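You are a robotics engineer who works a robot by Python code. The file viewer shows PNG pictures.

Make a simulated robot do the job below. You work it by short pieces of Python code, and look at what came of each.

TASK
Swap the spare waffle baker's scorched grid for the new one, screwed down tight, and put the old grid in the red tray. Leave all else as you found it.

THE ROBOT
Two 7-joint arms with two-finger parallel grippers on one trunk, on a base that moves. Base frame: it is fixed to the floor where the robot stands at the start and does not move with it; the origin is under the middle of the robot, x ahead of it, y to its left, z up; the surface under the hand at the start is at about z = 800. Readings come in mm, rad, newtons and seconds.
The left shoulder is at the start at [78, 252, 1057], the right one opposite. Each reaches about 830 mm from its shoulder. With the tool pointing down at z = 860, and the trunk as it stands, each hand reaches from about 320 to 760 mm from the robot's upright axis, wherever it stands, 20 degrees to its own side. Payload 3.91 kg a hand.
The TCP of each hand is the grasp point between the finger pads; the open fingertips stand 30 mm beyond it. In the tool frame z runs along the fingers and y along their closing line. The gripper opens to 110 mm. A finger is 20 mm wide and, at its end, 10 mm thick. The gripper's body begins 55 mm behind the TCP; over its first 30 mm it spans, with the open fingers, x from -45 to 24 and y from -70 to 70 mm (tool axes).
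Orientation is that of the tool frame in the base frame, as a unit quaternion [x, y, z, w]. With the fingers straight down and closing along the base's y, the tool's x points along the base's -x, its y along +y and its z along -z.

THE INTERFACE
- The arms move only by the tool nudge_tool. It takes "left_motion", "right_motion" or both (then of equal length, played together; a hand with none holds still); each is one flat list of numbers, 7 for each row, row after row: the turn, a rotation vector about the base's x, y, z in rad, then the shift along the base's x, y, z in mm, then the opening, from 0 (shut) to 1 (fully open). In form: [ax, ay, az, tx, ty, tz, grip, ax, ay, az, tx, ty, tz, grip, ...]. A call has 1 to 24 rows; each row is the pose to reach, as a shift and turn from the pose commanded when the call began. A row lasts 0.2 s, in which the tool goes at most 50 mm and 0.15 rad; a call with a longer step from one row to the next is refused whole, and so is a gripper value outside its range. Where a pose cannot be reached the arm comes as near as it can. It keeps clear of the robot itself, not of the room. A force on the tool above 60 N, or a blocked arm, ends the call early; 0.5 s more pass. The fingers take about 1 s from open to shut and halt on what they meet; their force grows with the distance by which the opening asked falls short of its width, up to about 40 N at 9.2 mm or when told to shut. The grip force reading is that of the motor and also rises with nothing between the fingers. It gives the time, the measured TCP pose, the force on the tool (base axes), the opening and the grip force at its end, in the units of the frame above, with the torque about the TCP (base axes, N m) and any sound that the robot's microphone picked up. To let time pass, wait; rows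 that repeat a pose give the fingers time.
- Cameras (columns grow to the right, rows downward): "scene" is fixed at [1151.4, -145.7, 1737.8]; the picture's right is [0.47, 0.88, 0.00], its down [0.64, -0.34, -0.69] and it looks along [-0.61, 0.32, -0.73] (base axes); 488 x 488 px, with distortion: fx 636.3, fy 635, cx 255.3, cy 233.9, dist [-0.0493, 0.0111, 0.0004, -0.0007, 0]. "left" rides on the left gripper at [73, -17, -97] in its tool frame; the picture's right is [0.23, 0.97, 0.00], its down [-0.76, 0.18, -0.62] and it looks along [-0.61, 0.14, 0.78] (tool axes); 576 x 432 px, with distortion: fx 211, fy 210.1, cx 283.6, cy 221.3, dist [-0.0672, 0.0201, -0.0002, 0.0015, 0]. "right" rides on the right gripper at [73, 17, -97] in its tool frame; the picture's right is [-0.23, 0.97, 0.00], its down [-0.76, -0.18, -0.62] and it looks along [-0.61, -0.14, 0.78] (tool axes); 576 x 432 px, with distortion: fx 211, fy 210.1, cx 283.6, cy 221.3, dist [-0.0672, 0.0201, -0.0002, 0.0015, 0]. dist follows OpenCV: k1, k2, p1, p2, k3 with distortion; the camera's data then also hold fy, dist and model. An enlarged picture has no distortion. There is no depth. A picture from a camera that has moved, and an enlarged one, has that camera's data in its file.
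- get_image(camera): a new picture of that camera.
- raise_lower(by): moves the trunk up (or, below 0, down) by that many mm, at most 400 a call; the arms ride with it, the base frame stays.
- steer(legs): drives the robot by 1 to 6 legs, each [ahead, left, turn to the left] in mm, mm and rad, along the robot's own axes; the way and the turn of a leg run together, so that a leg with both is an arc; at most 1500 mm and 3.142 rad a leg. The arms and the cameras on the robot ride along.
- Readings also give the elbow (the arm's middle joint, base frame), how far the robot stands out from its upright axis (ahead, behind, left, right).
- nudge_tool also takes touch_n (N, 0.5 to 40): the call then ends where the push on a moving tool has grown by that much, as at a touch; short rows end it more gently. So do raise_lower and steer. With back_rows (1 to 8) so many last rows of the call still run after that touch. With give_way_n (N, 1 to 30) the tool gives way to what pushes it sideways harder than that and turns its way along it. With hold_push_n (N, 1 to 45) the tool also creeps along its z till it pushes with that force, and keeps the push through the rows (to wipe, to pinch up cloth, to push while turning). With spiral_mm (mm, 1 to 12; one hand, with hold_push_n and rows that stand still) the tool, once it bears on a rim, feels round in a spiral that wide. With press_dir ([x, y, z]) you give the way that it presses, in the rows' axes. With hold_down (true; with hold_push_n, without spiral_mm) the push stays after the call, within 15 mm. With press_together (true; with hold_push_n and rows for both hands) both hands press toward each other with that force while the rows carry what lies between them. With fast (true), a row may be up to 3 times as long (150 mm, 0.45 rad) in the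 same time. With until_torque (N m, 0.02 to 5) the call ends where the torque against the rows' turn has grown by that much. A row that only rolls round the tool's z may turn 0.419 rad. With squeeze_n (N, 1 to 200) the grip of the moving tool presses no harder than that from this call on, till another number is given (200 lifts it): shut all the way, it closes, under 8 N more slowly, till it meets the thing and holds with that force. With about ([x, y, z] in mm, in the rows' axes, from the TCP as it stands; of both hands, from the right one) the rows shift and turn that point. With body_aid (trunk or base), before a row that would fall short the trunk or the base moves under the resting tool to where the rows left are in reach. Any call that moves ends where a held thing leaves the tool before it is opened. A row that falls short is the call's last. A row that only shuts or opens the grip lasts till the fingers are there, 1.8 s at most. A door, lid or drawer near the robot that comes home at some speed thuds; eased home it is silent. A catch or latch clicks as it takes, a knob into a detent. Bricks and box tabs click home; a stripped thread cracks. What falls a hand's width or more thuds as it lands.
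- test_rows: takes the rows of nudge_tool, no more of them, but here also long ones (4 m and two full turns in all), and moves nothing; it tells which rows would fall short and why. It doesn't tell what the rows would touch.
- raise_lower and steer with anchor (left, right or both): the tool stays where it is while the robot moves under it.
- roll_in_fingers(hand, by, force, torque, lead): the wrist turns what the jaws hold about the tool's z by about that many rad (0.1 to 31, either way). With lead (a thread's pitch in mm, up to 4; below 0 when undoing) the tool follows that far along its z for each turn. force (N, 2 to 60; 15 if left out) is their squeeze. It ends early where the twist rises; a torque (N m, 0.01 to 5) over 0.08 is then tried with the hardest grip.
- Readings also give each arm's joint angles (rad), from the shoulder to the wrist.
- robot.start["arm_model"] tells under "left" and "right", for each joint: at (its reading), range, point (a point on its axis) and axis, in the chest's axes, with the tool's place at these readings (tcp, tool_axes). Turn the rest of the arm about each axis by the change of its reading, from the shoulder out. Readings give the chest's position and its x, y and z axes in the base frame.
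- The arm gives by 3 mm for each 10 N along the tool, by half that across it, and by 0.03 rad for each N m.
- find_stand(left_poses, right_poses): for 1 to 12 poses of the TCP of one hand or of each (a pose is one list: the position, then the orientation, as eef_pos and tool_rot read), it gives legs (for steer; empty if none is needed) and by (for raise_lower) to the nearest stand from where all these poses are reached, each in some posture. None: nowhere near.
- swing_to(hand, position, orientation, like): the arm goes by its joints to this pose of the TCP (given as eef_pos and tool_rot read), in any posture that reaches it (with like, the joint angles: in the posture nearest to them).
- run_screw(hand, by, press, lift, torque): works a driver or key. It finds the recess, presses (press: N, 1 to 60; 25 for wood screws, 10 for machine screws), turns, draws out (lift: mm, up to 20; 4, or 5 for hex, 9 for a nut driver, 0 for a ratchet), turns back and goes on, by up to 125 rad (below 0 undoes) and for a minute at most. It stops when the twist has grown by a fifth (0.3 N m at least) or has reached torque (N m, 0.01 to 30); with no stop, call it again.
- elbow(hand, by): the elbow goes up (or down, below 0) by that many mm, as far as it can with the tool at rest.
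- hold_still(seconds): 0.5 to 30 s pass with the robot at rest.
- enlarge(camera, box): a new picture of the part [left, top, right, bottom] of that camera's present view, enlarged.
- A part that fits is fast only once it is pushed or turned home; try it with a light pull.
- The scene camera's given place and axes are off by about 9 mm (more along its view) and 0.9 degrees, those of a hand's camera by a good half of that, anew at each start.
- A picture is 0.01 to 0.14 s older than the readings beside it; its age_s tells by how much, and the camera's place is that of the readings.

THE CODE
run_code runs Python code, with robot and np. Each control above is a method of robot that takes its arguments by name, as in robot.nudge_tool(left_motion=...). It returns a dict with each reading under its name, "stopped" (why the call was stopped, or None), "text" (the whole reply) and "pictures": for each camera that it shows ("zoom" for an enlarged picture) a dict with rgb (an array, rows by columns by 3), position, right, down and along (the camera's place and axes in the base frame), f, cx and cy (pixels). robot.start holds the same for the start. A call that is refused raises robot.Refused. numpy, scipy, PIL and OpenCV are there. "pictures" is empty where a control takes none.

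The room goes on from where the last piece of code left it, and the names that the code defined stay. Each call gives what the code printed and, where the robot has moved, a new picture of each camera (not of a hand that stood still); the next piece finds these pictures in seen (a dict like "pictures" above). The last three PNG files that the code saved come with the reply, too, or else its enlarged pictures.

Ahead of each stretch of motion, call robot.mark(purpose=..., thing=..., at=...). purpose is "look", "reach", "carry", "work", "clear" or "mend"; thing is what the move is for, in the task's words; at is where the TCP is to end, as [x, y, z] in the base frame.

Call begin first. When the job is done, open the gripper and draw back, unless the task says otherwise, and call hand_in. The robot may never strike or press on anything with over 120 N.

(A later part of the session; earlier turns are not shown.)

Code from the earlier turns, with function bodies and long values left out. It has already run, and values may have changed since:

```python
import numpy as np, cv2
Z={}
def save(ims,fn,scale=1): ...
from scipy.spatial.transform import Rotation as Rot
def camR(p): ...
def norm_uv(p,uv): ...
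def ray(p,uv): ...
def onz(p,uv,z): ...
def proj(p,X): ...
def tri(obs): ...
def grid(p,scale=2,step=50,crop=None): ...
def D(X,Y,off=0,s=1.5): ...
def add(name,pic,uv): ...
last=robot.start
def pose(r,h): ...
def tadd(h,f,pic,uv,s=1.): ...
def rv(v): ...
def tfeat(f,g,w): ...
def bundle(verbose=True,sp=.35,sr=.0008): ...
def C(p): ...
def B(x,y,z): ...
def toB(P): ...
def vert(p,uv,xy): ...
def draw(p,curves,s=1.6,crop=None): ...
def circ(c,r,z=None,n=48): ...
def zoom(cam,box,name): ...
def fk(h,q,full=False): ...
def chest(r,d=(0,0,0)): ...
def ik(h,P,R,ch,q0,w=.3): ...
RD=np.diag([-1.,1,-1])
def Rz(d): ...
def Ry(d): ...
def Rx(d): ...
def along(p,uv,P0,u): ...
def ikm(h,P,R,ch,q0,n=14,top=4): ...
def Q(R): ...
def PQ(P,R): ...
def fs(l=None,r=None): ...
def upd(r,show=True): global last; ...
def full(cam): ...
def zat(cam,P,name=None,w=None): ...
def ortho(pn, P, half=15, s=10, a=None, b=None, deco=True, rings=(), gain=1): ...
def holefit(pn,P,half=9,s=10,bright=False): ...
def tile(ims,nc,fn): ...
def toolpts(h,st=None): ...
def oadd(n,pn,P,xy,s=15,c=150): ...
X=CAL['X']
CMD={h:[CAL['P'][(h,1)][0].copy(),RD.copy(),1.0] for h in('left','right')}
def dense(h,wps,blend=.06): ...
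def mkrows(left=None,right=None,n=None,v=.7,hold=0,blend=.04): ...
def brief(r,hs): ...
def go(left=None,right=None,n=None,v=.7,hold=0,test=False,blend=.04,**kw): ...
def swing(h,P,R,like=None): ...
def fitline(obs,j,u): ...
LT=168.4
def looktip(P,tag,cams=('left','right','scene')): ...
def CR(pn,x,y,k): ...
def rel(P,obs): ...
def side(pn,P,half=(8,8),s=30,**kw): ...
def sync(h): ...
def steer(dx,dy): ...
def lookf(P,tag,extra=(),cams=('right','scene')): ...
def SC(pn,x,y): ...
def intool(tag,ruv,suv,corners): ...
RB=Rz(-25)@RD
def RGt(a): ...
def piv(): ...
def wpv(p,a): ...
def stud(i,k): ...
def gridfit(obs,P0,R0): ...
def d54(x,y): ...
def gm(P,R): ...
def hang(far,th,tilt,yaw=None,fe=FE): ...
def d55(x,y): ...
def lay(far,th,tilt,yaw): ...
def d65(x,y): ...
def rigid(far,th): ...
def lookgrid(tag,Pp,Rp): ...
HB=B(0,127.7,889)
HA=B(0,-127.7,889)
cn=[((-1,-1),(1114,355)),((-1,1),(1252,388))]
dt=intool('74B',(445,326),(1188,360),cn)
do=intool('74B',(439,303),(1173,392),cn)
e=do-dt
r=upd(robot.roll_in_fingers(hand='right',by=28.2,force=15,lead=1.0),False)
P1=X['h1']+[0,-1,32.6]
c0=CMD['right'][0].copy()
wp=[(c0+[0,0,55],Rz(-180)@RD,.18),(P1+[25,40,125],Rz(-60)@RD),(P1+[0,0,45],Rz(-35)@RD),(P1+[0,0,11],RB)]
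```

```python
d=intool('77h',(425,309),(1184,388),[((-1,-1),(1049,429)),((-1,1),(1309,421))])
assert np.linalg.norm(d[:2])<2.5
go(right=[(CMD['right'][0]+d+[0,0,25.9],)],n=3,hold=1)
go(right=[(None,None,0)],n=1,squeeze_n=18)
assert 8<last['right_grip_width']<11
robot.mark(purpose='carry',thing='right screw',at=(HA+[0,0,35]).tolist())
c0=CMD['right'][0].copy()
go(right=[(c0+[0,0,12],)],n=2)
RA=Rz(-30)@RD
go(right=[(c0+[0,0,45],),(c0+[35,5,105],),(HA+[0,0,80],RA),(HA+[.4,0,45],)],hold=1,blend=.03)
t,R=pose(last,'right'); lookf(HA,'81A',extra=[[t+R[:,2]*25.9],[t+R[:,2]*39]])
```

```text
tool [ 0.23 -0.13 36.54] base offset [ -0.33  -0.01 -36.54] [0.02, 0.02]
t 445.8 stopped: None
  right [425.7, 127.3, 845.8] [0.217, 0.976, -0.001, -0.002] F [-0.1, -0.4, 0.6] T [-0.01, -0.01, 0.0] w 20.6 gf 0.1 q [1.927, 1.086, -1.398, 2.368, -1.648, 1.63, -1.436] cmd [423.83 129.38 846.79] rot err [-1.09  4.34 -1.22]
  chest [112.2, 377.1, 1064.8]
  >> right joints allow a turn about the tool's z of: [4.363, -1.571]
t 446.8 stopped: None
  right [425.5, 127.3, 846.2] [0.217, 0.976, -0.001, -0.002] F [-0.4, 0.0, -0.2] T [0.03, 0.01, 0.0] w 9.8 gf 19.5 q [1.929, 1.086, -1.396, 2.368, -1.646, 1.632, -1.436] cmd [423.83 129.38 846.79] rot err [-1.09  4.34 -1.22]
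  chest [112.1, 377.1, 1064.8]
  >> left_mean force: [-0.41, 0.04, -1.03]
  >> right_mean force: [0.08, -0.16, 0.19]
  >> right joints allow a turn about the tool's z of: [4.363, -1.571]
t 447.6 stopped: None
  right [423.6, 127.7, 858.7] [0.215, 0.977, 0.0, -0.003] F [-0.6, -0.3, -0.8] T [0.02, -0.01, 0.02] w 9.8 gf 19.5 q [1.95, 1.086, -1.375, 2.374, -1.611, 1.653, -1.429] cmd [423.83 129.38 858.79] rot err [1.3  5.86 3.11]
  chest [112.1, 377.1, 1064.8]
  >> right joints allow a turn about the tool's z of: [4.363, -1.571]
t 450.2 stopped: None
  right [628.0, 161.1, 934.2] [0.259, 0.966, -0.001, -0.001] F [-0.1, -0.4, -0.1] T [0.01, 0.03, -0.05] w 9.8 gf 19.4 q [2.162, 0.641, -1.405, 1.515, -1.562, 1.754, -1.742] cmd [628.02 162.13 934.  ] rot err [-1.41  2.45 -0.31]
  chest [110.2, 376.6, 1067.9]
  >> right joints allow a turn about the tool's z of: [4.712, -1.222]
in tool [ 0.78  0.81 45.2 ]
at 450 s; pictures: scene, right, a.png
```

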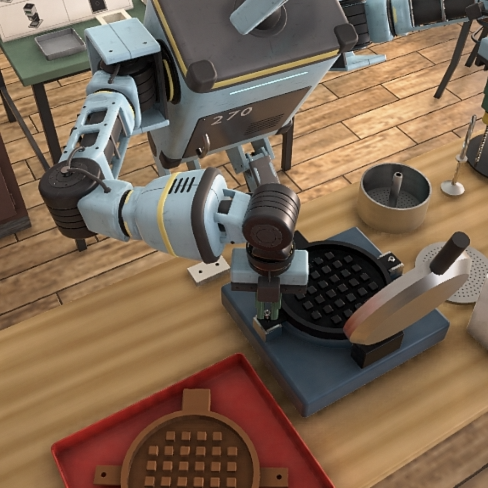

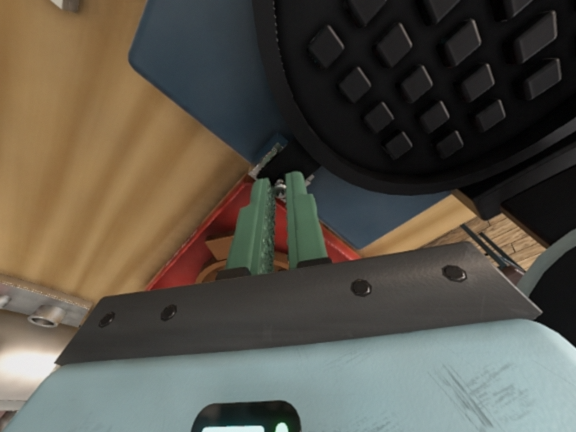

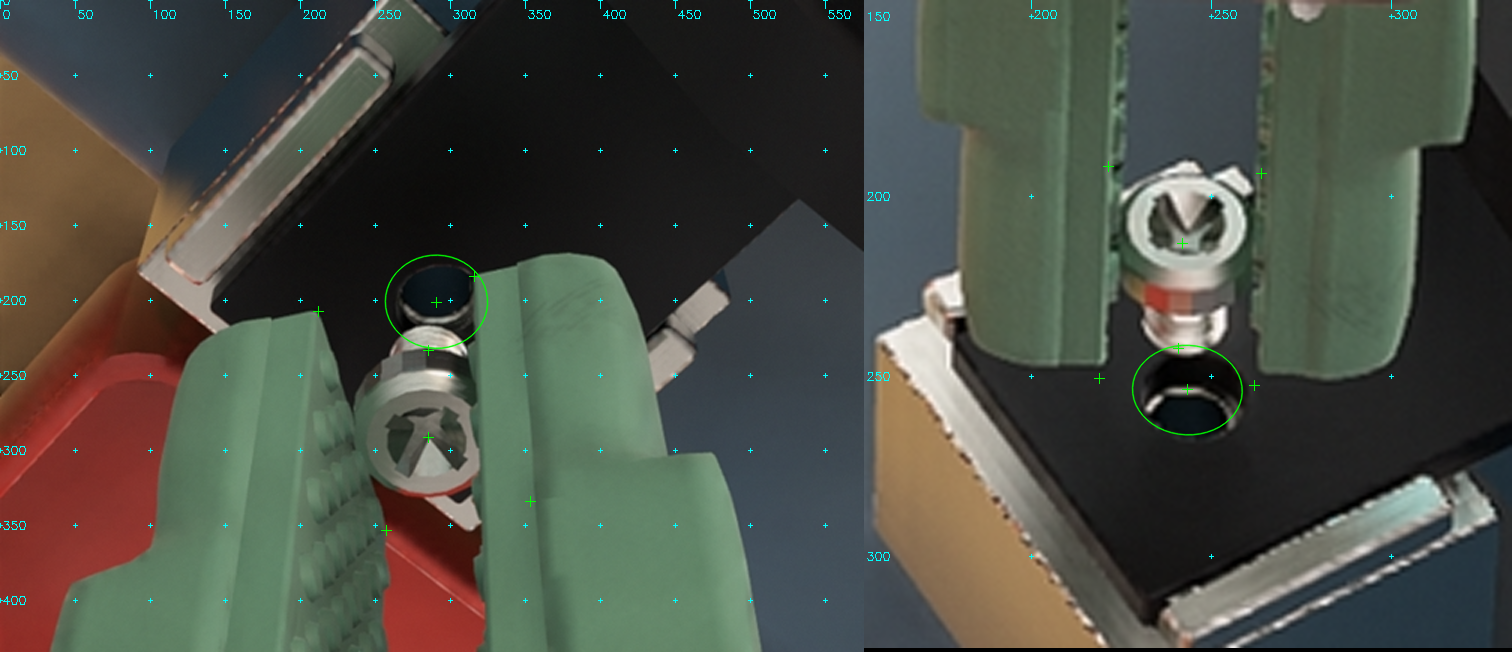

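```python
cn=[((-1,-1),(1105,363)),((-1,1),(1260,372))]
dh=intool('81A',(427,442),(1186,221),cn); dt=intool('81A',(428,354),(1184,325),cn); do=intool('81A',(440,308),(1191,399),cn); dq=intool('81A',(437,289),(1187,426),cn)
e=do-dt; e[:2]=((do+dq)/2-dt)[:2]; print(e)
assert np.linalg.norm(e[:2])<2.2
c0=CMD['right'][0].copy()
go(right=[(c0+[e[0],e[1],-3],),(c0+e+[0,0,-5.3],)],n=6,hold=2,touch_n=5)
t,R=pose(last,'right'); lookf(HA+[0,0,9.2],'82A')
```

```text
tool [ 0.09 -0.1  25.12] base offset [ -0.19  -0.08 -25.12] [0.07, 0.07]
tool [ 0.16  0.01 38.07] base offset [ -0.22   0.03 -38.07] [0.01, 0.01]
tool [-0.45  0.8  46.5 ] base offset [  0.67   0.4  -46.5 ] [0.05, 0.05]
tool [-0.43  0.57 49.95] base offset [  0.54   0.2  -49.96] [0.04, 0.04]
[ 0.83  0.27 -8.43]
t 452.2 stopped: stopped in row 7 (right hand): the force on the tool changed by as much as was asked; the commanded pose now lies on the row's line, as far along as the tool got
  right [627.8, 161.9, 921.5] [0.259, 0.966, -0.001, -0.001] F [-0.3, -0.4, -0.4] T [-0.05, 0.03, 0.0] w 9.8 gf 20.0 q [2.143, 0.642, -1.41, 1.517, -1.578, 1.737, -1.744] cmd [627.8 161.9 921.5] rot err [-1.41  2.45 -0.31]
  chest [110.2, 376.6, 1067.9]
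  >> right joints allow a turn about the tool's z of: [4.712, -1.222]
  >> stopped in row 7 (right hand): the force on the tool changed by as much as was asked; the commanded pose now lies on the row's line, as far along as the tool got
in tool [ 0.24  0.17 23.3 ]
at 452 s; pictures: scene, right, a.png
```

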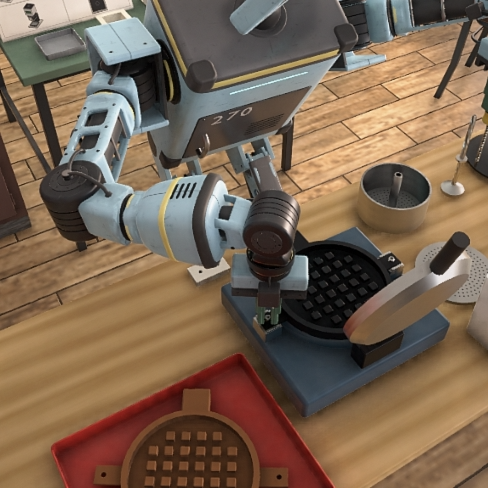

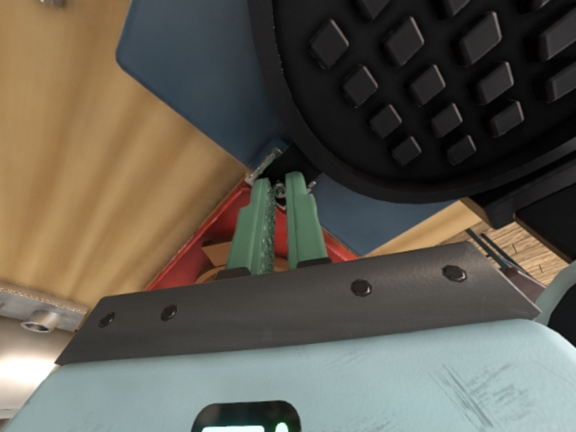

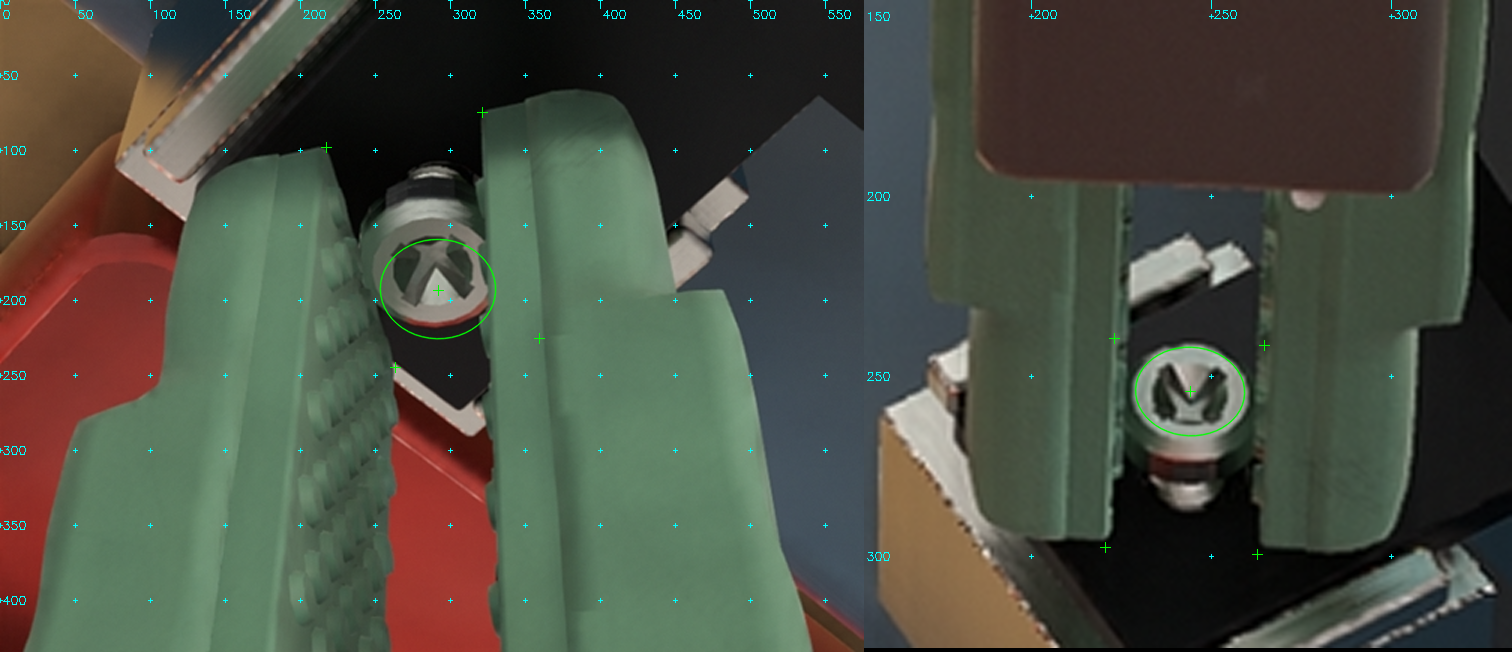

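```python
robot.mark(purpose='work',thing='right screw',at=(HA+[0,0,30.5]).tolist())
r=upd(robot.roll_in_fingers(hand='right',by=28.2,force=15,lead=0.9),False); brief(r,['right'])
lookf(X['sA'],'83A')
tile([side(p,X['sA'],(10,12),20) for p in('s9A','s82A','s83A')],3,'b.png')
```

```text
t 515.9 stopped: None
  right [628.6, 162.1, 919.1] [0.848, -0.529, -0.003, 0.001] F [0.5, 0.6, -0.4] T [-0.01, -0.03, -0.01] w 17.6 gf 0.1 q [1.899, 0.572, -1.04, 1.517, -1.805, 1.953, 1.958] cmd [627.8 161.9 921.5] rot err [   8.42    0.51 2549.68]
  chest [110.2, 376.6, 1067.9]
  >> left_mean force: [0.04, 0.53, -1.07]
  >> right_mean force: [0.01, -0.03, 0.26]
  >> fingers rolled: 24.679
  >> strokes: 12
in tool [-0.33  0.75 26.17]
at 516 s; pictures: scene, right, a.png, b.png
```

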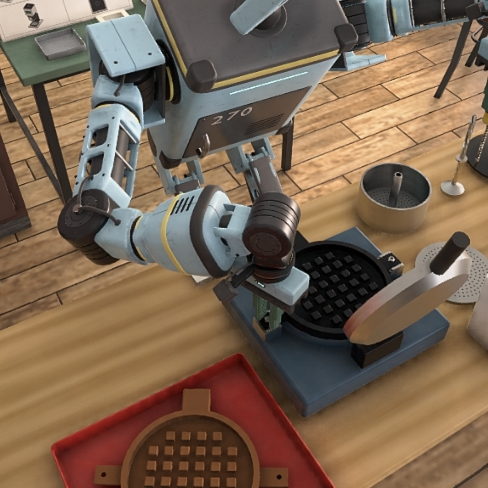

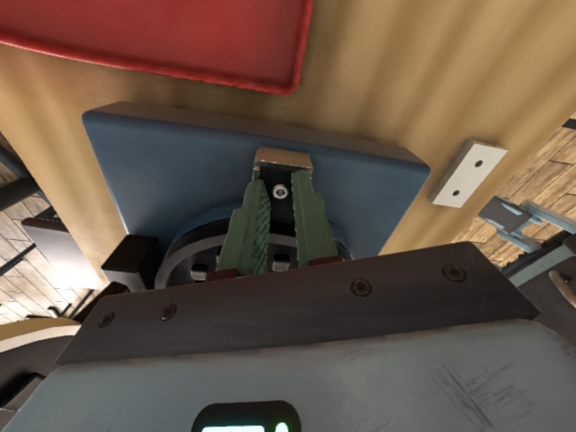

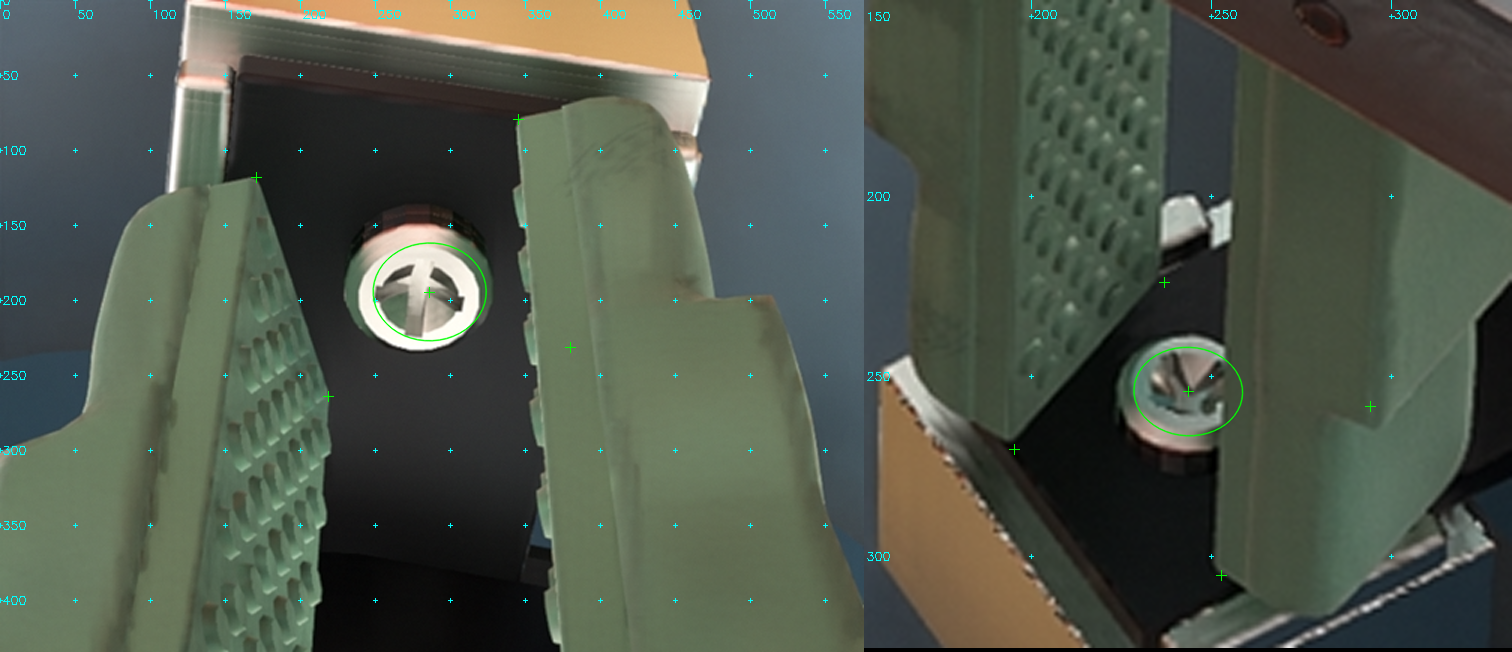

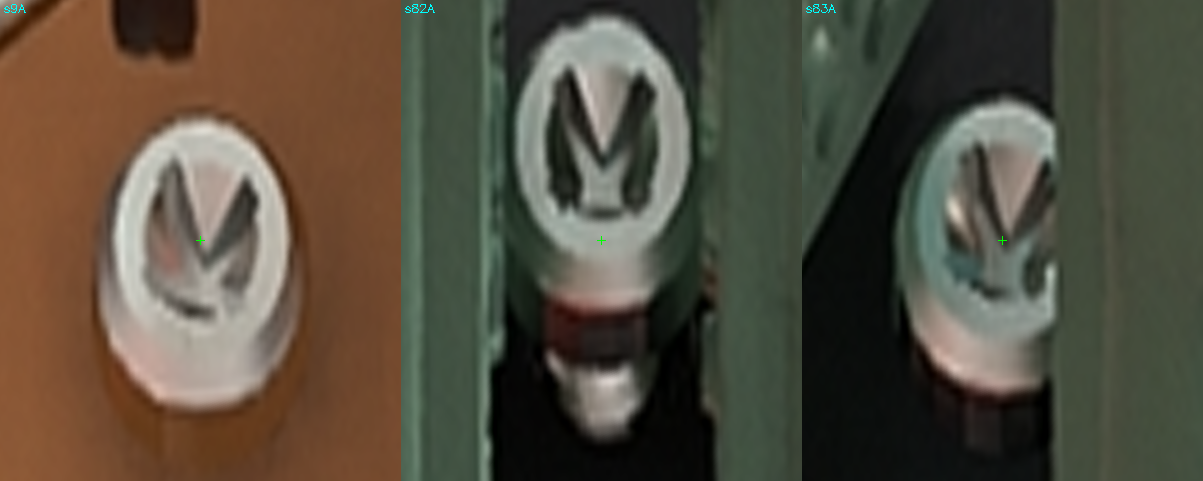

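```python
sync('right'); CMD['right'][2]=.165
c0=CMD['right'][0].copy(); Pr=np.array([480,225,1020.])
robot.mark(purpose='clear',thing='right screw',at=Pr.tolist())
go(right=[(c0+[0,0,45],Rz(-230)@RD,.18),(Pr,Rz(-90)@Ry(15)@RD,.5)],n=22,blend=.03)
robot.mark(purpose='reach',thing='left screw',at=(X['sB']+[0,0,LT+7]).tolist())
steer(0,-214)
tl,Rl_=pose(last,'left')
pl=zat('left',tl+Rl_[:,2]*148,'l85_tip')
save([grid(Z['l8_tip'],1.2),grid(Z[pl],1.2)],'a.png')
print(Z['l8_tip']['cx'],Z['l8_tip']['cy'],Z[pl]['cx'],Z[pl]['cy'])
```

```text
t 520.7 stopped: None
  right [479.4, 224.6, 1019.4] [0.701, 0.701, 0.093, -0.094] F [0.0, -0.3, 0.6] T [0.02, -0.01, -0.01] w 54.4 gf 0.0 q [2.133, 0.766, -1.086, 2.051, -1.276, 1.738, -0.22] cmd [ 480.  225. 1020.] rot err [3.4  1.4  0.18]
  chest [110.2, 376.7, 1067.9]
  >> right joints allow a turn about the tool's z of: [3.316, -2.793]
t 523.3 stopped: None
  left [539.9, 436.7, 1126.3] [-0.001, 1.0, -0.001, 0.003] F [0.7, -0.4, -0.9] T [0.03, 0.01, 0.01] w 28.8 gf 39.7 q [2.644, 0.819, -1.487, 1.62, 1.96, -1.988, 0.908] cmd [ 540.3  437.7 1125. ] rot err [-2. -6.  2.]
  right [478.7, 9.5, 1020.1] [0.702, 0.699, 0.094, -0.093] F [-1.1, -0.2, 0.0] T [-0.01, 0.0, -0.02] w 54.4 gf 0.1 q [2.133, 0.766, -1.086, 2.051, -1.276, 1.738, -0.218] cmd [ 480.   11. 1020.] rot err [ 3.58 -0.85 -4.39]
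  chest [110.5, 161.6, 1068.7]
[48.6, 160.6, -0.003]
310.4 762.4 292.4 756.8
at 523 s; pictures: scene, right, left, a.png
```

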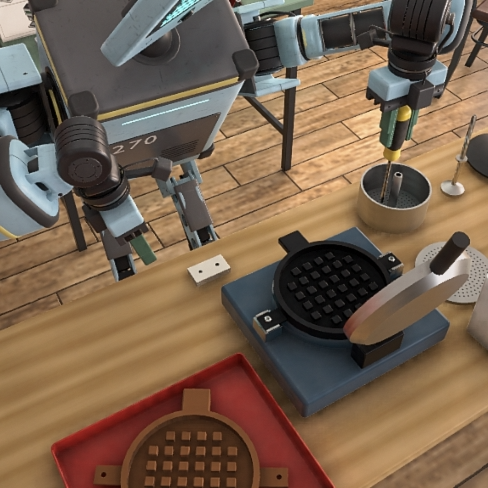

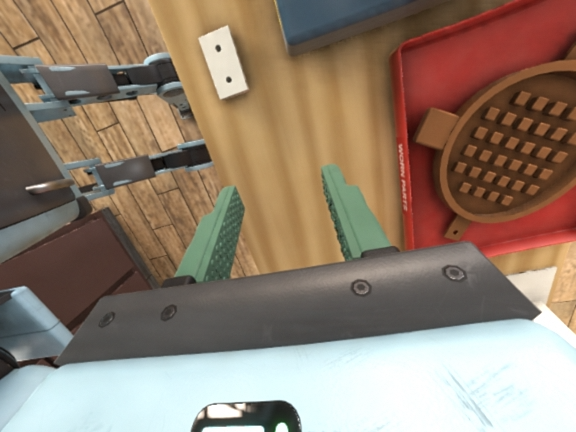

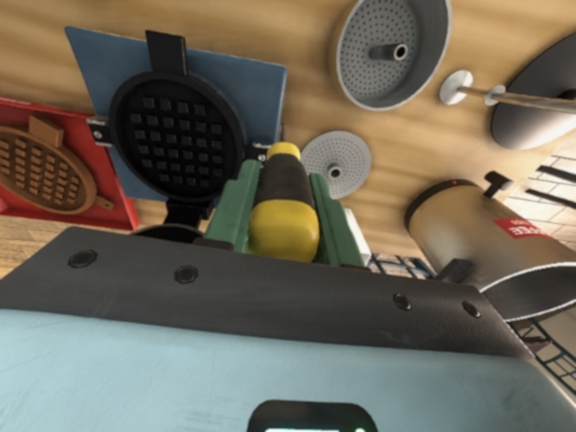

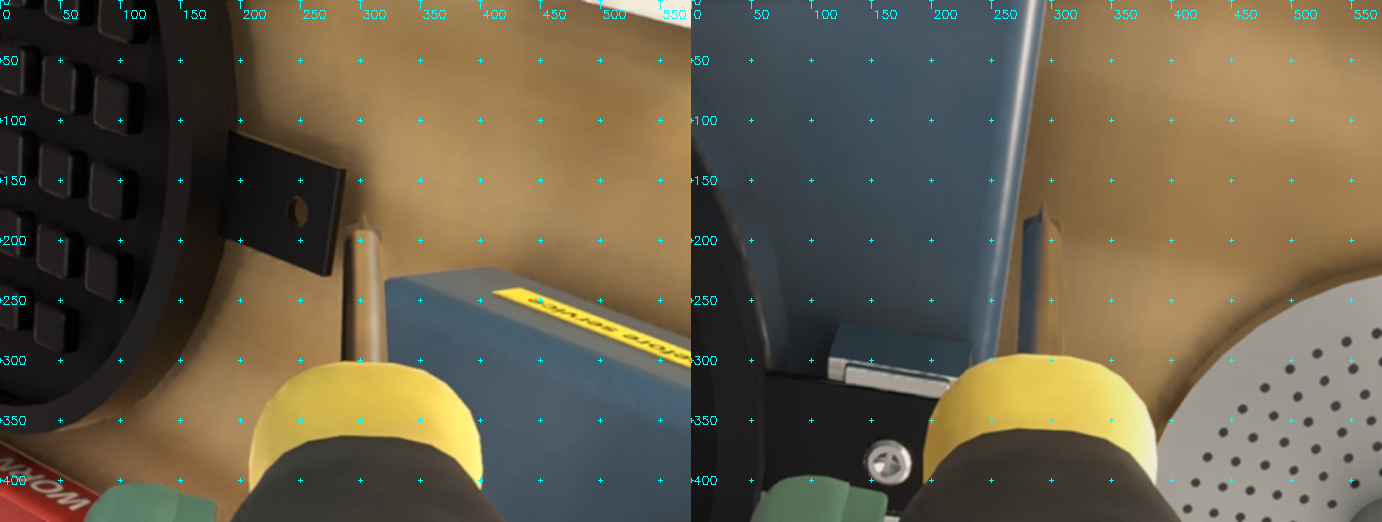

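```python
for h in CMD: CMD[h][0]=CMD[h][0]+[-.5,-1.0,0]
PB=X['sB']+[1.6,0.4,LT+7]
go(left=[(PB+[0,0,25],RD),(PB,)],n=6,hold=1)
looktip(X['sB']+[0,0,1],'86B',cams=('left','scene'))
```

```text
t 524.9 stopped: None
  left [614.7, 416.8, 1069.2] [-0.001, 1.0, 0.0, 0.003] F [-0.1, 1.1, -0.2] T [0.01, -0.02, -0.01] w 28.8 gf 40.0 q [2.519, 0.686, -1.545, 1.419, 1.824, -1.869, 0.782] cmd [ 614.22  417.51 1068.56] rot err [ 0. -6.  2.]
  chest [110.6, 161.2, 1068.9]
  >> left joints allow a turn about the tool's z of: [3.665, -2.269]
tip by reading [615.71 416.8  900.8 ] [ 3.09 -0.31  6.64]
at 525 s; pictures: scene, left, a.png
```

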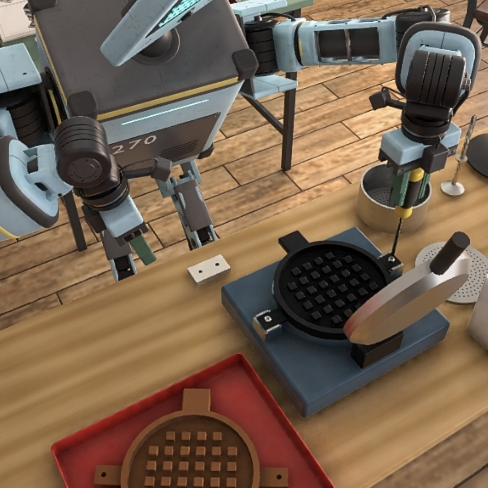

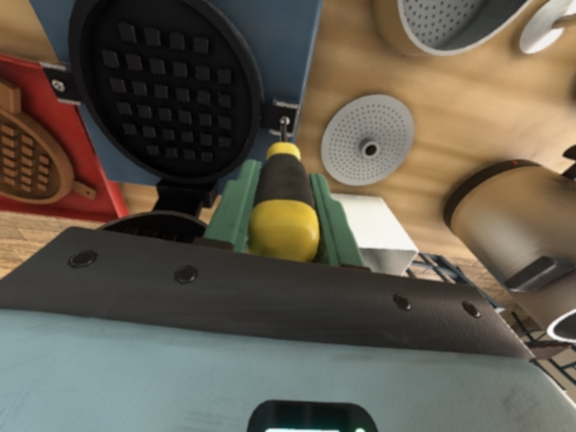

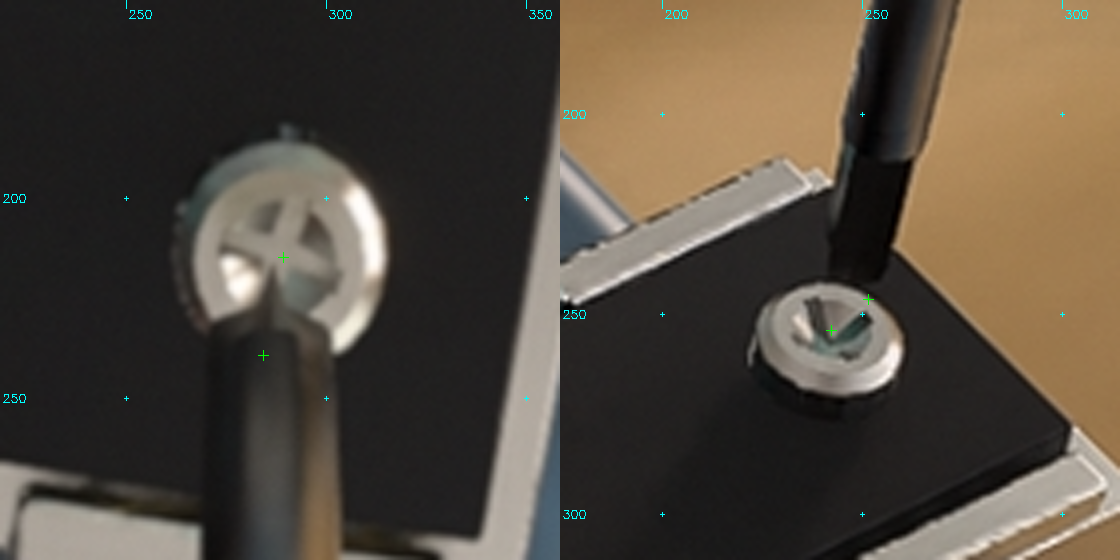

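```python
robot.mark(purpose='work',thing='left screw',at=(PB+[-1.8,0,-3]).tolist())
go(left=[(PB+[-1.9,0,-1.5],)],n=2)
r=upd(robot.run_screw(hand='left',by=14,press=14,lift=4,torque=0.6),False); brief(r,['left'])
looktip(X['sB'],'88B',cams=('left','scene'))
tile([side(p,X['sB'],(8,12),20) for p in('s11B','s86B','s88B')]+[ortho(p,X['sB'],8,20,rings=(5,)) for p in('s11B','s88B')],5,'b.png')
```

```text
t 525.6 stopped: None
  left [611.8, 416.9, 1067.5] [-0.002, 1.0, 0.0, 0.003] F [0.9, -0.5, -1.6] T [-0.01, 0.0, 0.0] w 28.8 gf 40.3 q [2.517, 0.693, -1.545, 1.433, 1.824, -1.868, 0.791] cmd [ 612.32  417.51 1067.06] rot err [ 0. -6.  4.]
  chest [110.5, 161.2, 1068.9]
  >> left joints allow a turn about the tool's z of: [3.665, -2.269]
t 552.1 stopped: the twist has grown
  left [611.9, 416.9, 1058.9] [0.954, 0.3, -0.002, 0.004] F [-0.4, -1.1, -0.7] T [-0.07, 0.04, -0.02] w 28.8 gf 39.6 q [2.382, 0.691, -1.363, 1.442, 1.731, -1.948, -1.728] cmd [ 612.32  417.51 1067.06] rot err [   -5.31   -10.62 -2532.22]
  chest [110.3, 161.0, 1068.9]
  >> turned: 6.58
tip by reading [611.66 415.41 890.51] [-0.96 -1.7  -2.66]
at 552 s; pictures: scene, left, a.png, b.png
```

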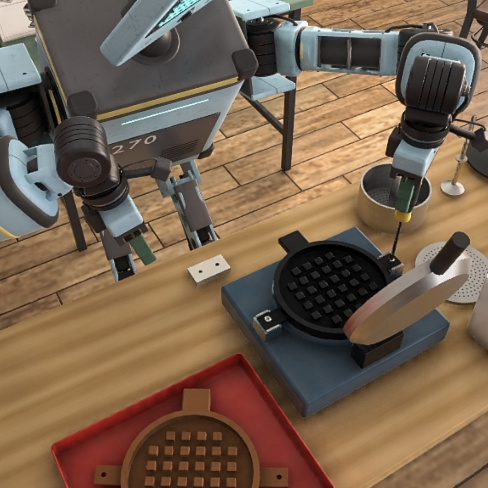

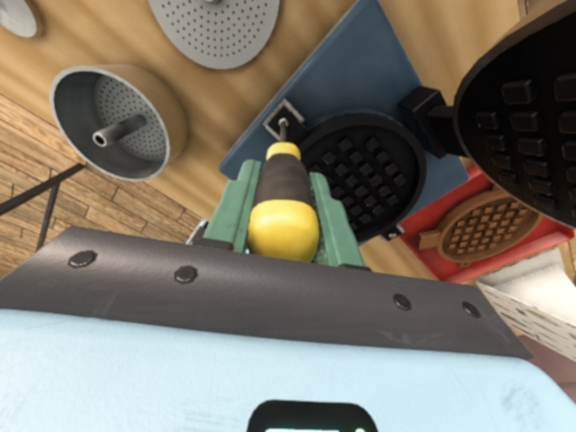

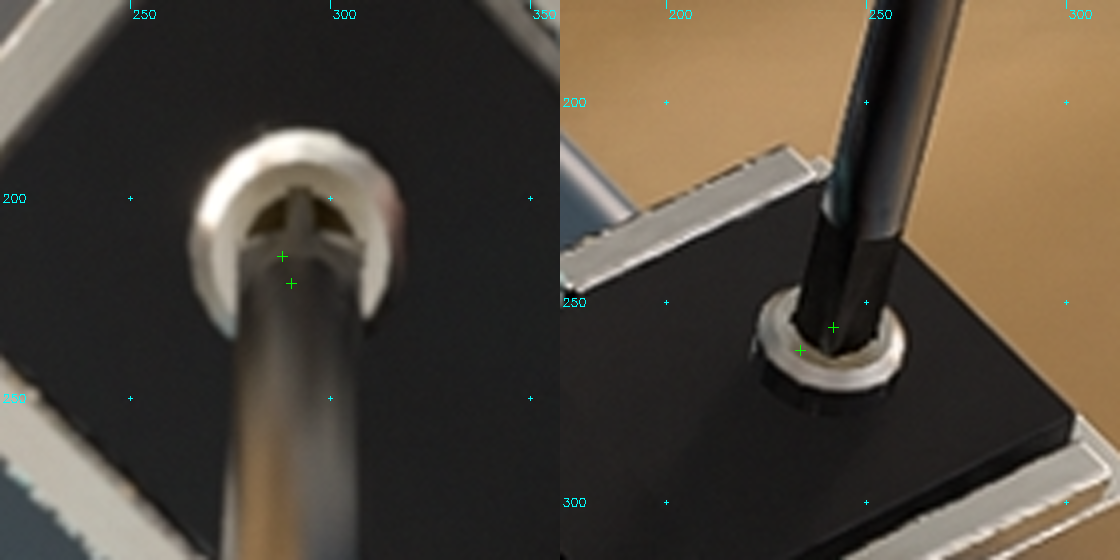

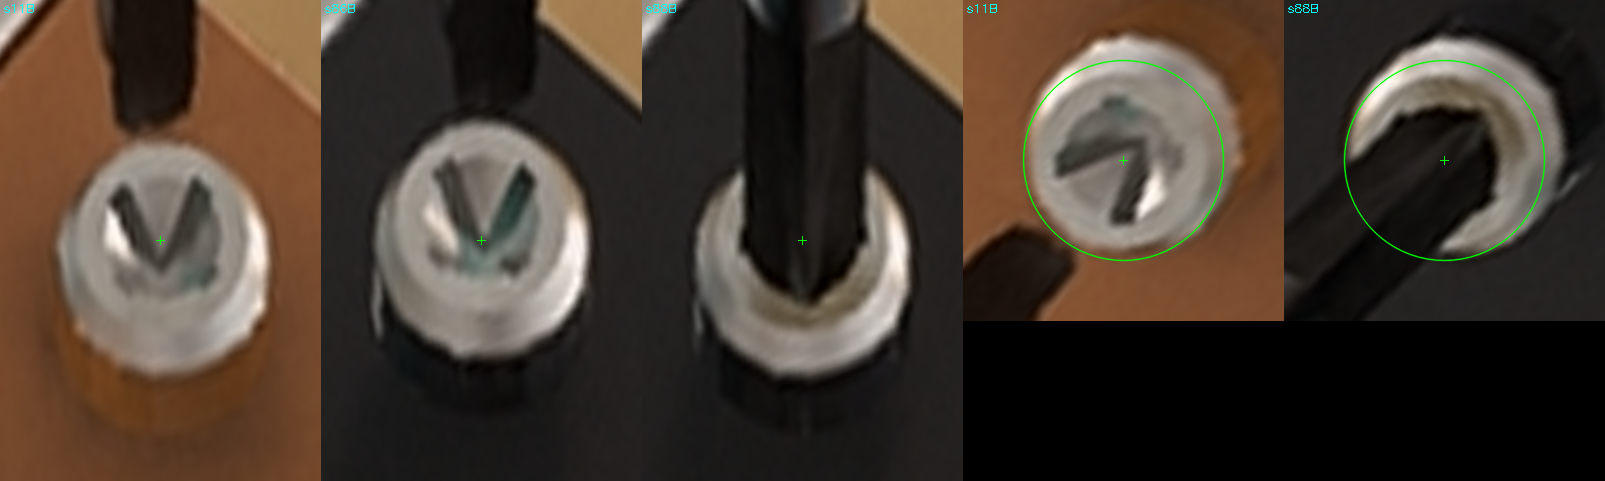

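```python
def snug(tq,ang=.36,press=18):
    t,R=pose(last,'left'); z=R[:,2]; rows=[]
    for a in [0]*4+list(np.linspace(0,ang,13)[1:]): rows+=[*(z*a),0,0,0,0]
    r=upd(robot.nudge_tool(left_motion=[float(x) for x in rows],hold_push_n=press,until_torque=tq),False); brief(r,['left'])
    print('turned',Rot.from_matrix(R.T@pose(r,'left')[1]).as_rotvec())
snug(.7)
looktip(X['sB'],'89B',cams=('left','scene'))
tile([ortho(p,X['sB'],8,20,rings=(5,)) for p in('s88B','s89B','l88B','l89B')],4,'b.png')
```

```text
t 554.9 stopped: stopped in row 10 (left hand): the torque grew by the amount asked; the commanded pose is now the measured one
  left [612.0, 416.5, 1058.9] [0.969, 0.246, -0.003, 0.002] F [-1.2, 0.1, 0.9] T [0.0, 0.16, 0.11] w 28.8 gf 40.2 q [2.372, 0.688, -1.347, 1.438, 1.721, -1.96, -1.838] cmd [ 612.32  417.51 1067.06] rot err [   -8.19    -5.46 -2644.34]
  chest [110.2, 161.0, 1068.9]
  >> left joints allow a turn about the tool's z of: [1.047, -4.887]
  >> stopped in row 10 (left hand): the torque grew by the amount asked; the commanded pose is now the measured one
turned [ 0.   -0.    0.11]
tip by reading [611.19 415.6  890.5 ] [-1.43 -1.52 -2.66]
at 555 s; pictures: scene, left, a.png, b.png
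```

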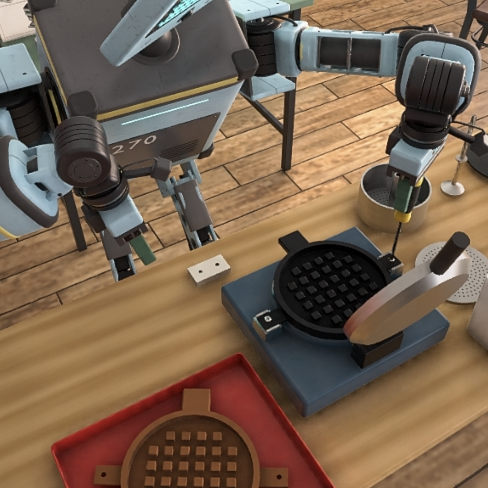

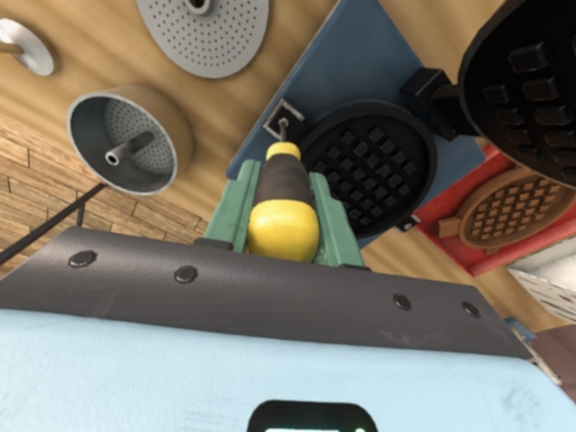

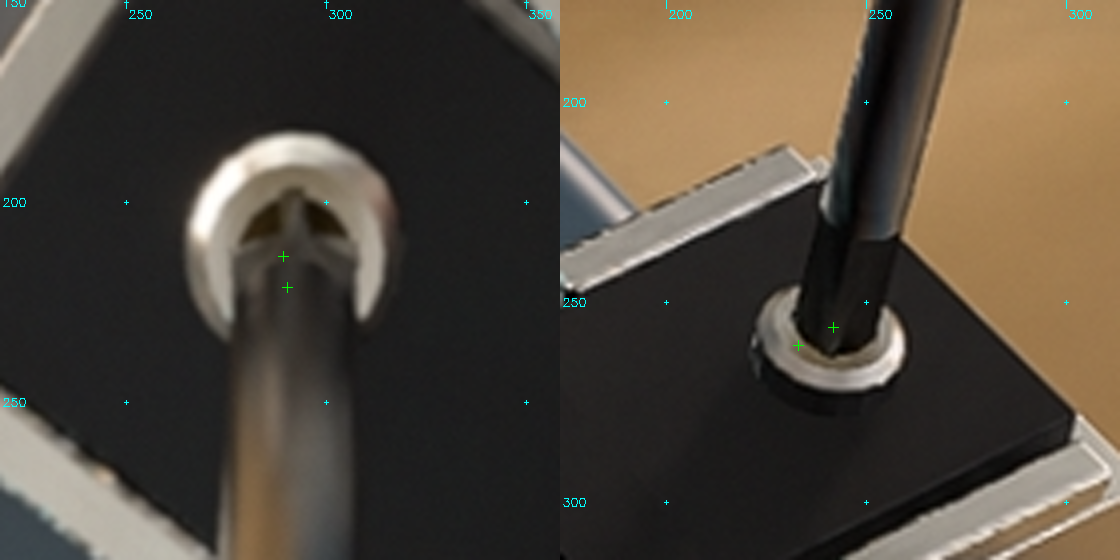

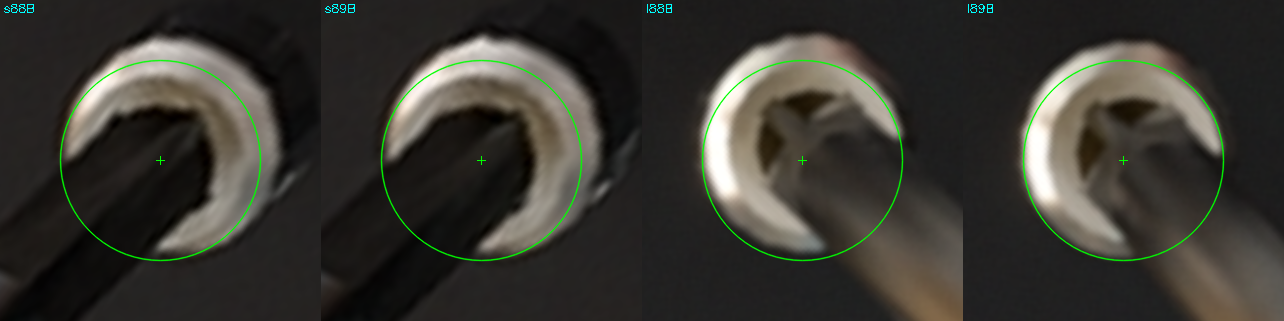

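```python
sync('left'); c0=CMD['left'][0].copy()
PA=X['sA']+[1.3,0.3,LT+6.5]
robot.mark(purpose='reach',thing='right screw',at=PA.tolist())
go(left=[(c0+[0,0,12],)],n=2)
wp=[(c0+[0,-5,42],Rz(-135)@RD),(PA+[0,8,30],Rz(-10)@RD),(PA,RD)]
go(left=wp,test=True,n=22,blend=.02)
go(left=wp,n=22,hold=1,blend=.02)
looktip(X['sA']+[0,0,.9],'91A',cams=('left','scene'))
p=zat('scene',X['sB'],'s91B')
tile([side(p,X['sB'],(8,12),20) for p in('s11B','s91B')],2,'b.png')
```

```text
t 555.7 stopped: None
  left [612.2, 417.8, 1070.6] [0.97, 0.245, 0.0, 0.002] F [-0.7, -0.7, -0.4] T [-0.02, 0.02, -0.02] w 28.8 gf 40.2 q [2.438, 0.684, -1.414, 1.419, 1.763, -1.939, -1.855] cmd [ 612.   416.5 1070.9] rot err [ 1.47 -5.82 -2.42]
  chest [110.6, 161.1, 1069.0]
  >> left joints allow a turn about the tool's z of: [1.047, -4.887]
every row is in reach
t 560.5 stopped: None
  left [630.5, 162.2, 1065.9] [0.0, 1.0, 0.002, -0.004] F [0.3, -1.1, -1.0] T [0.0, -0.05, 0.0] w 28.8 gf 40.4 q [2.613, 0.01, -1.775, 0.948, 2.07, -1.705, 0.92] cmd [ 628.92  162.41 1067.83] rot err [4. 8. 0.]
  chest [110.4, 161.0, 1069.3]
  >> left joints allow a turn about the tool's z of: [3.84, -2.269]
tip by reading [629.15 162.87 897.51] [1.53 0.77 3.67]
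at 560 s; pictures: scene, left, a.png, b.png
```

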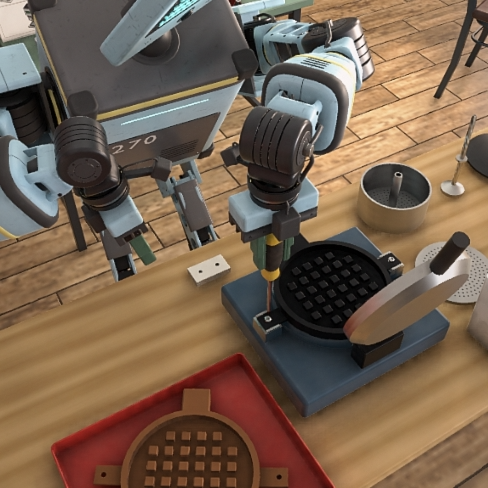

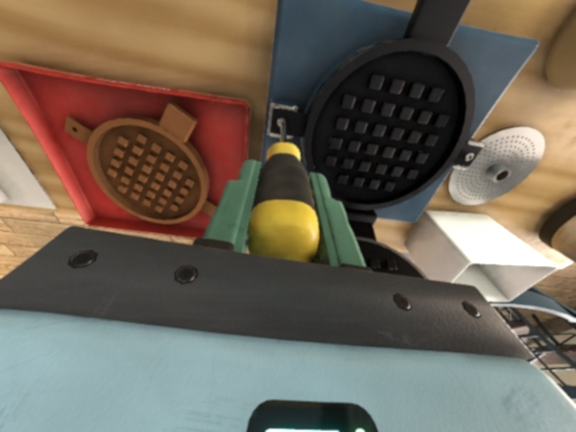

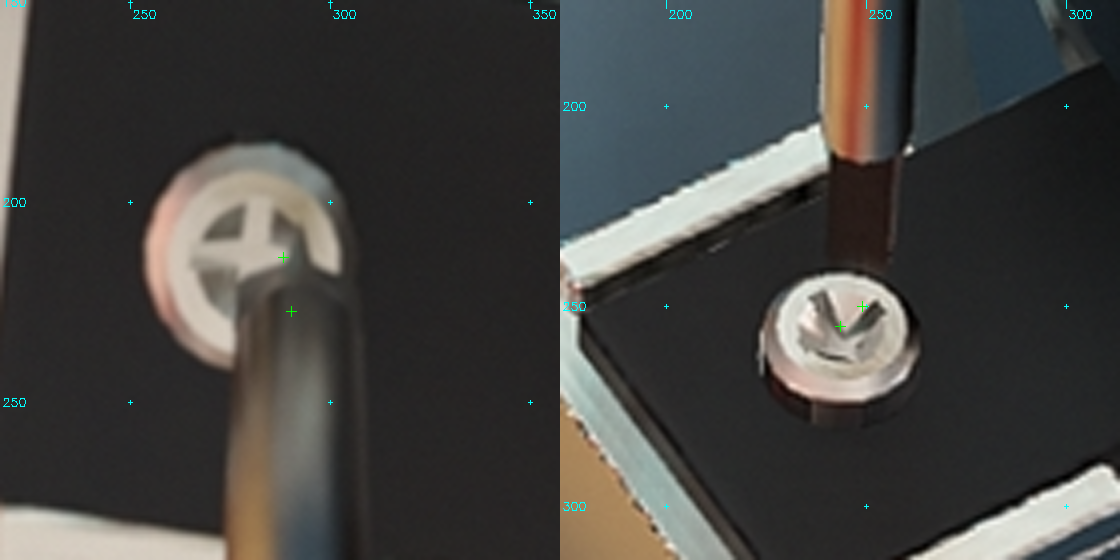

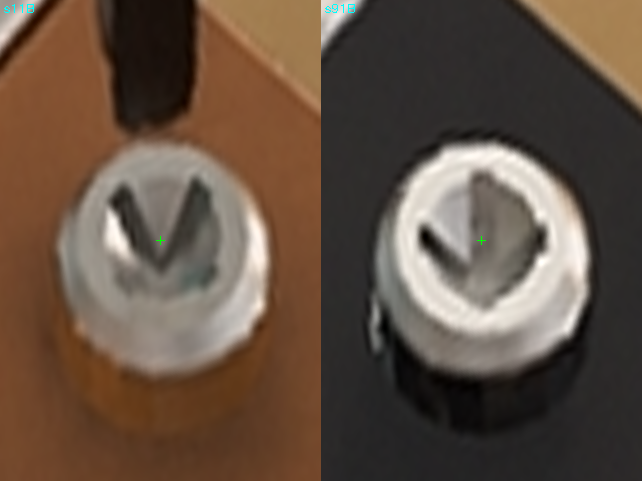

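```python
robot.mark(purpose='work',thing='right screw',at=(PA+[.8,-2,-8]).tolist())
go(left=[(PA+[.7,-2.0,0],)],n=2)
r=upd(robot.run_screw(hand='left',by=14,press=14,lift=4,torque=0.6),False); brief(r,['left'])
looktip(X['sA'],'93A',cams=('left','scene'))
tile([side(p,X['sA'],(8,12),20) for p in('s9A','s91A','s93A')],3,'b.png')
```

```text
t 561.1 stopped: None
  left [630.8, 160.9, 1066.1] [0.002, 1.0, 0.003, -0.003] F [0.6, 0.3, -1.4] T [0.03, 0.01, 0.0] w 28.8 gf 40.5 q [2.609, 0.003, -1.773, 0.941, 2.068, -1.705, 0.918] cmd [ 629.62  160.41 1067.83] rot err [ 6.  6. -4.]
  chest [110.5, 161.1, 1069.3]
  >> left joints allow a turn about the tool's z of: [3.84, -2.269]
t 610.9 stopped: the twist has grown
  left [630.1, 162.5, 1058.7] [-0.278, 0.961, 0.002, -0.001] F [-0.3, 0.5, -0.1] T [-0.03, 0.04, 0.01] w 28.8 gf 40.8 q [2.512, 0.031, -1.588, 0.972, 1.885, -1.777, 1.538] cmd [ 629.62  160.41 1067.83] rot err [  4.05   2.03 563.19]
  chest [110.6, 160.9, 1068.6]
  >> turned: 4.032
tip by reading [629.59 163.05 890.3 ] [ 1.97  0.95 -2.63]
at 611 s; pictures: scene, left, a.png, b.png
```

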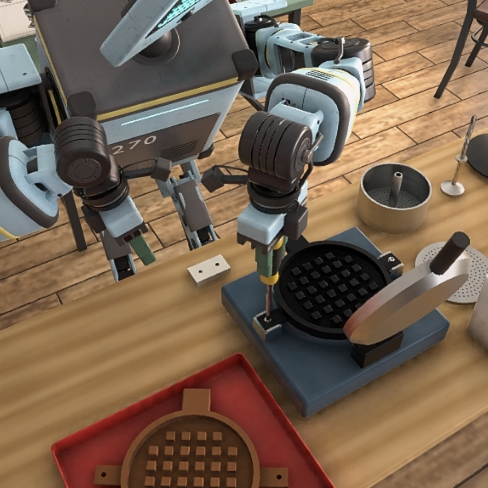

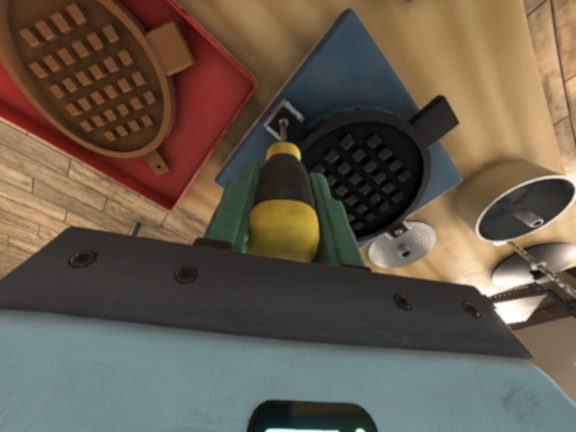

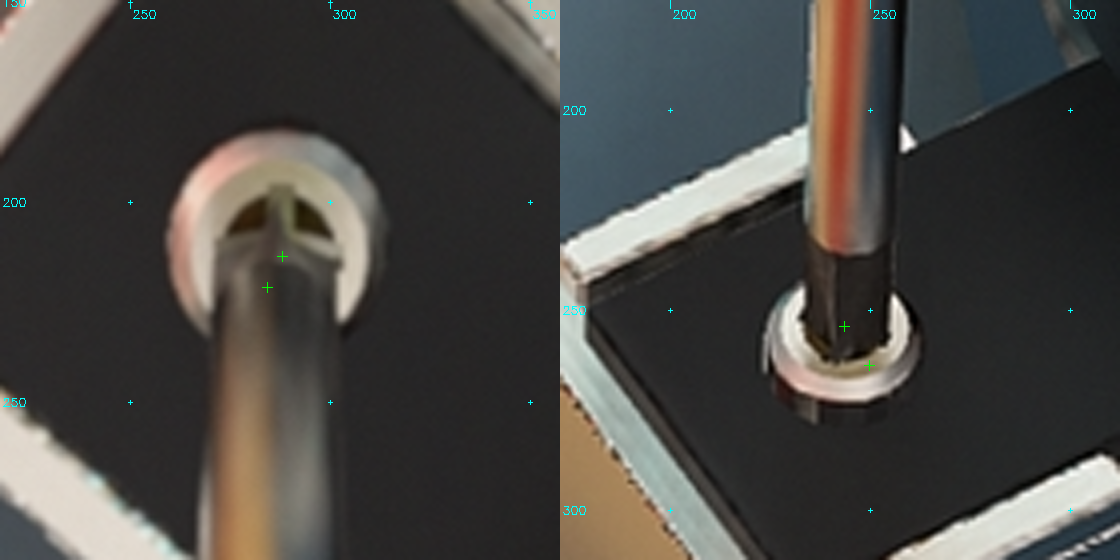

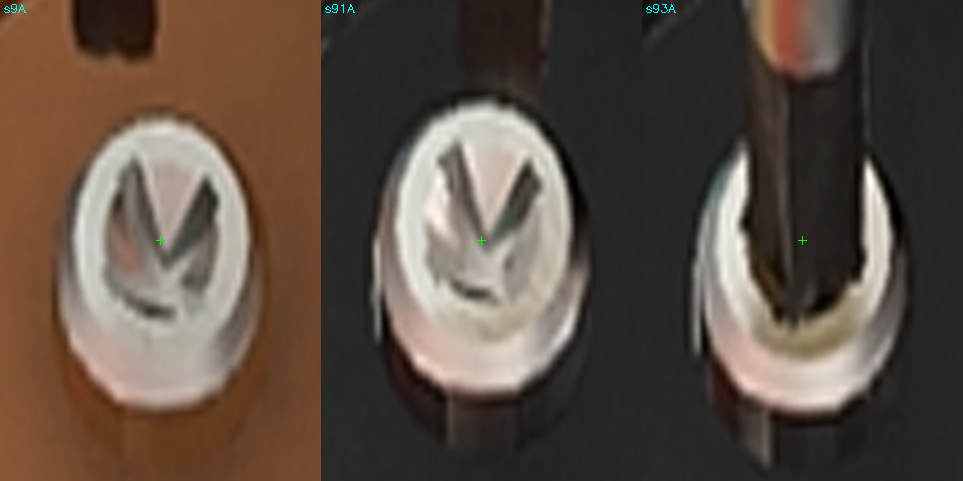

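```python
snug(.7)
looktip(X['sA'],'94A',cams=('left','scene'))
tile([ortho(p,X['sA'],8,20,rings=(5,)) for p in('s93A','s94A','l93A','l94A')],4,'b.png')
```

```text
t 613.5 stopped: stopped in row 10 (left hand): the torque grew by the amount asked; the commanded pose is now the measured one
  left [629.1, 161.2, 1058.2] [-0.218, 0.976, 0.0, 0.002] F [-0.8, -0.3, -0.8] T [-0.05, 0.12, 0.09] w 28.8 gf 40.2 q [2.499, 0.037, -1.564, 0.986, 1.862, -1.782, 1.426] cmd [ 629.62  160.41 1067.83] rot err [  0.    -4.03 439.51]
  chest [110.3, 161.1, 1068.6]
  >> left joints allow a turn about the tool's z of: [4.363, -1.571]
  >> stopped in row 10 (left hand): the torque grew by the amount asked; the commanded pose is now the measured one
turned [ 0.01 -0.    0.12]
tip by reading [629.76 161.35 889.8 ] [ 2.14 -0.76 -3.13]
at 613 s; pictures: scene, left, a.png, b.png
```

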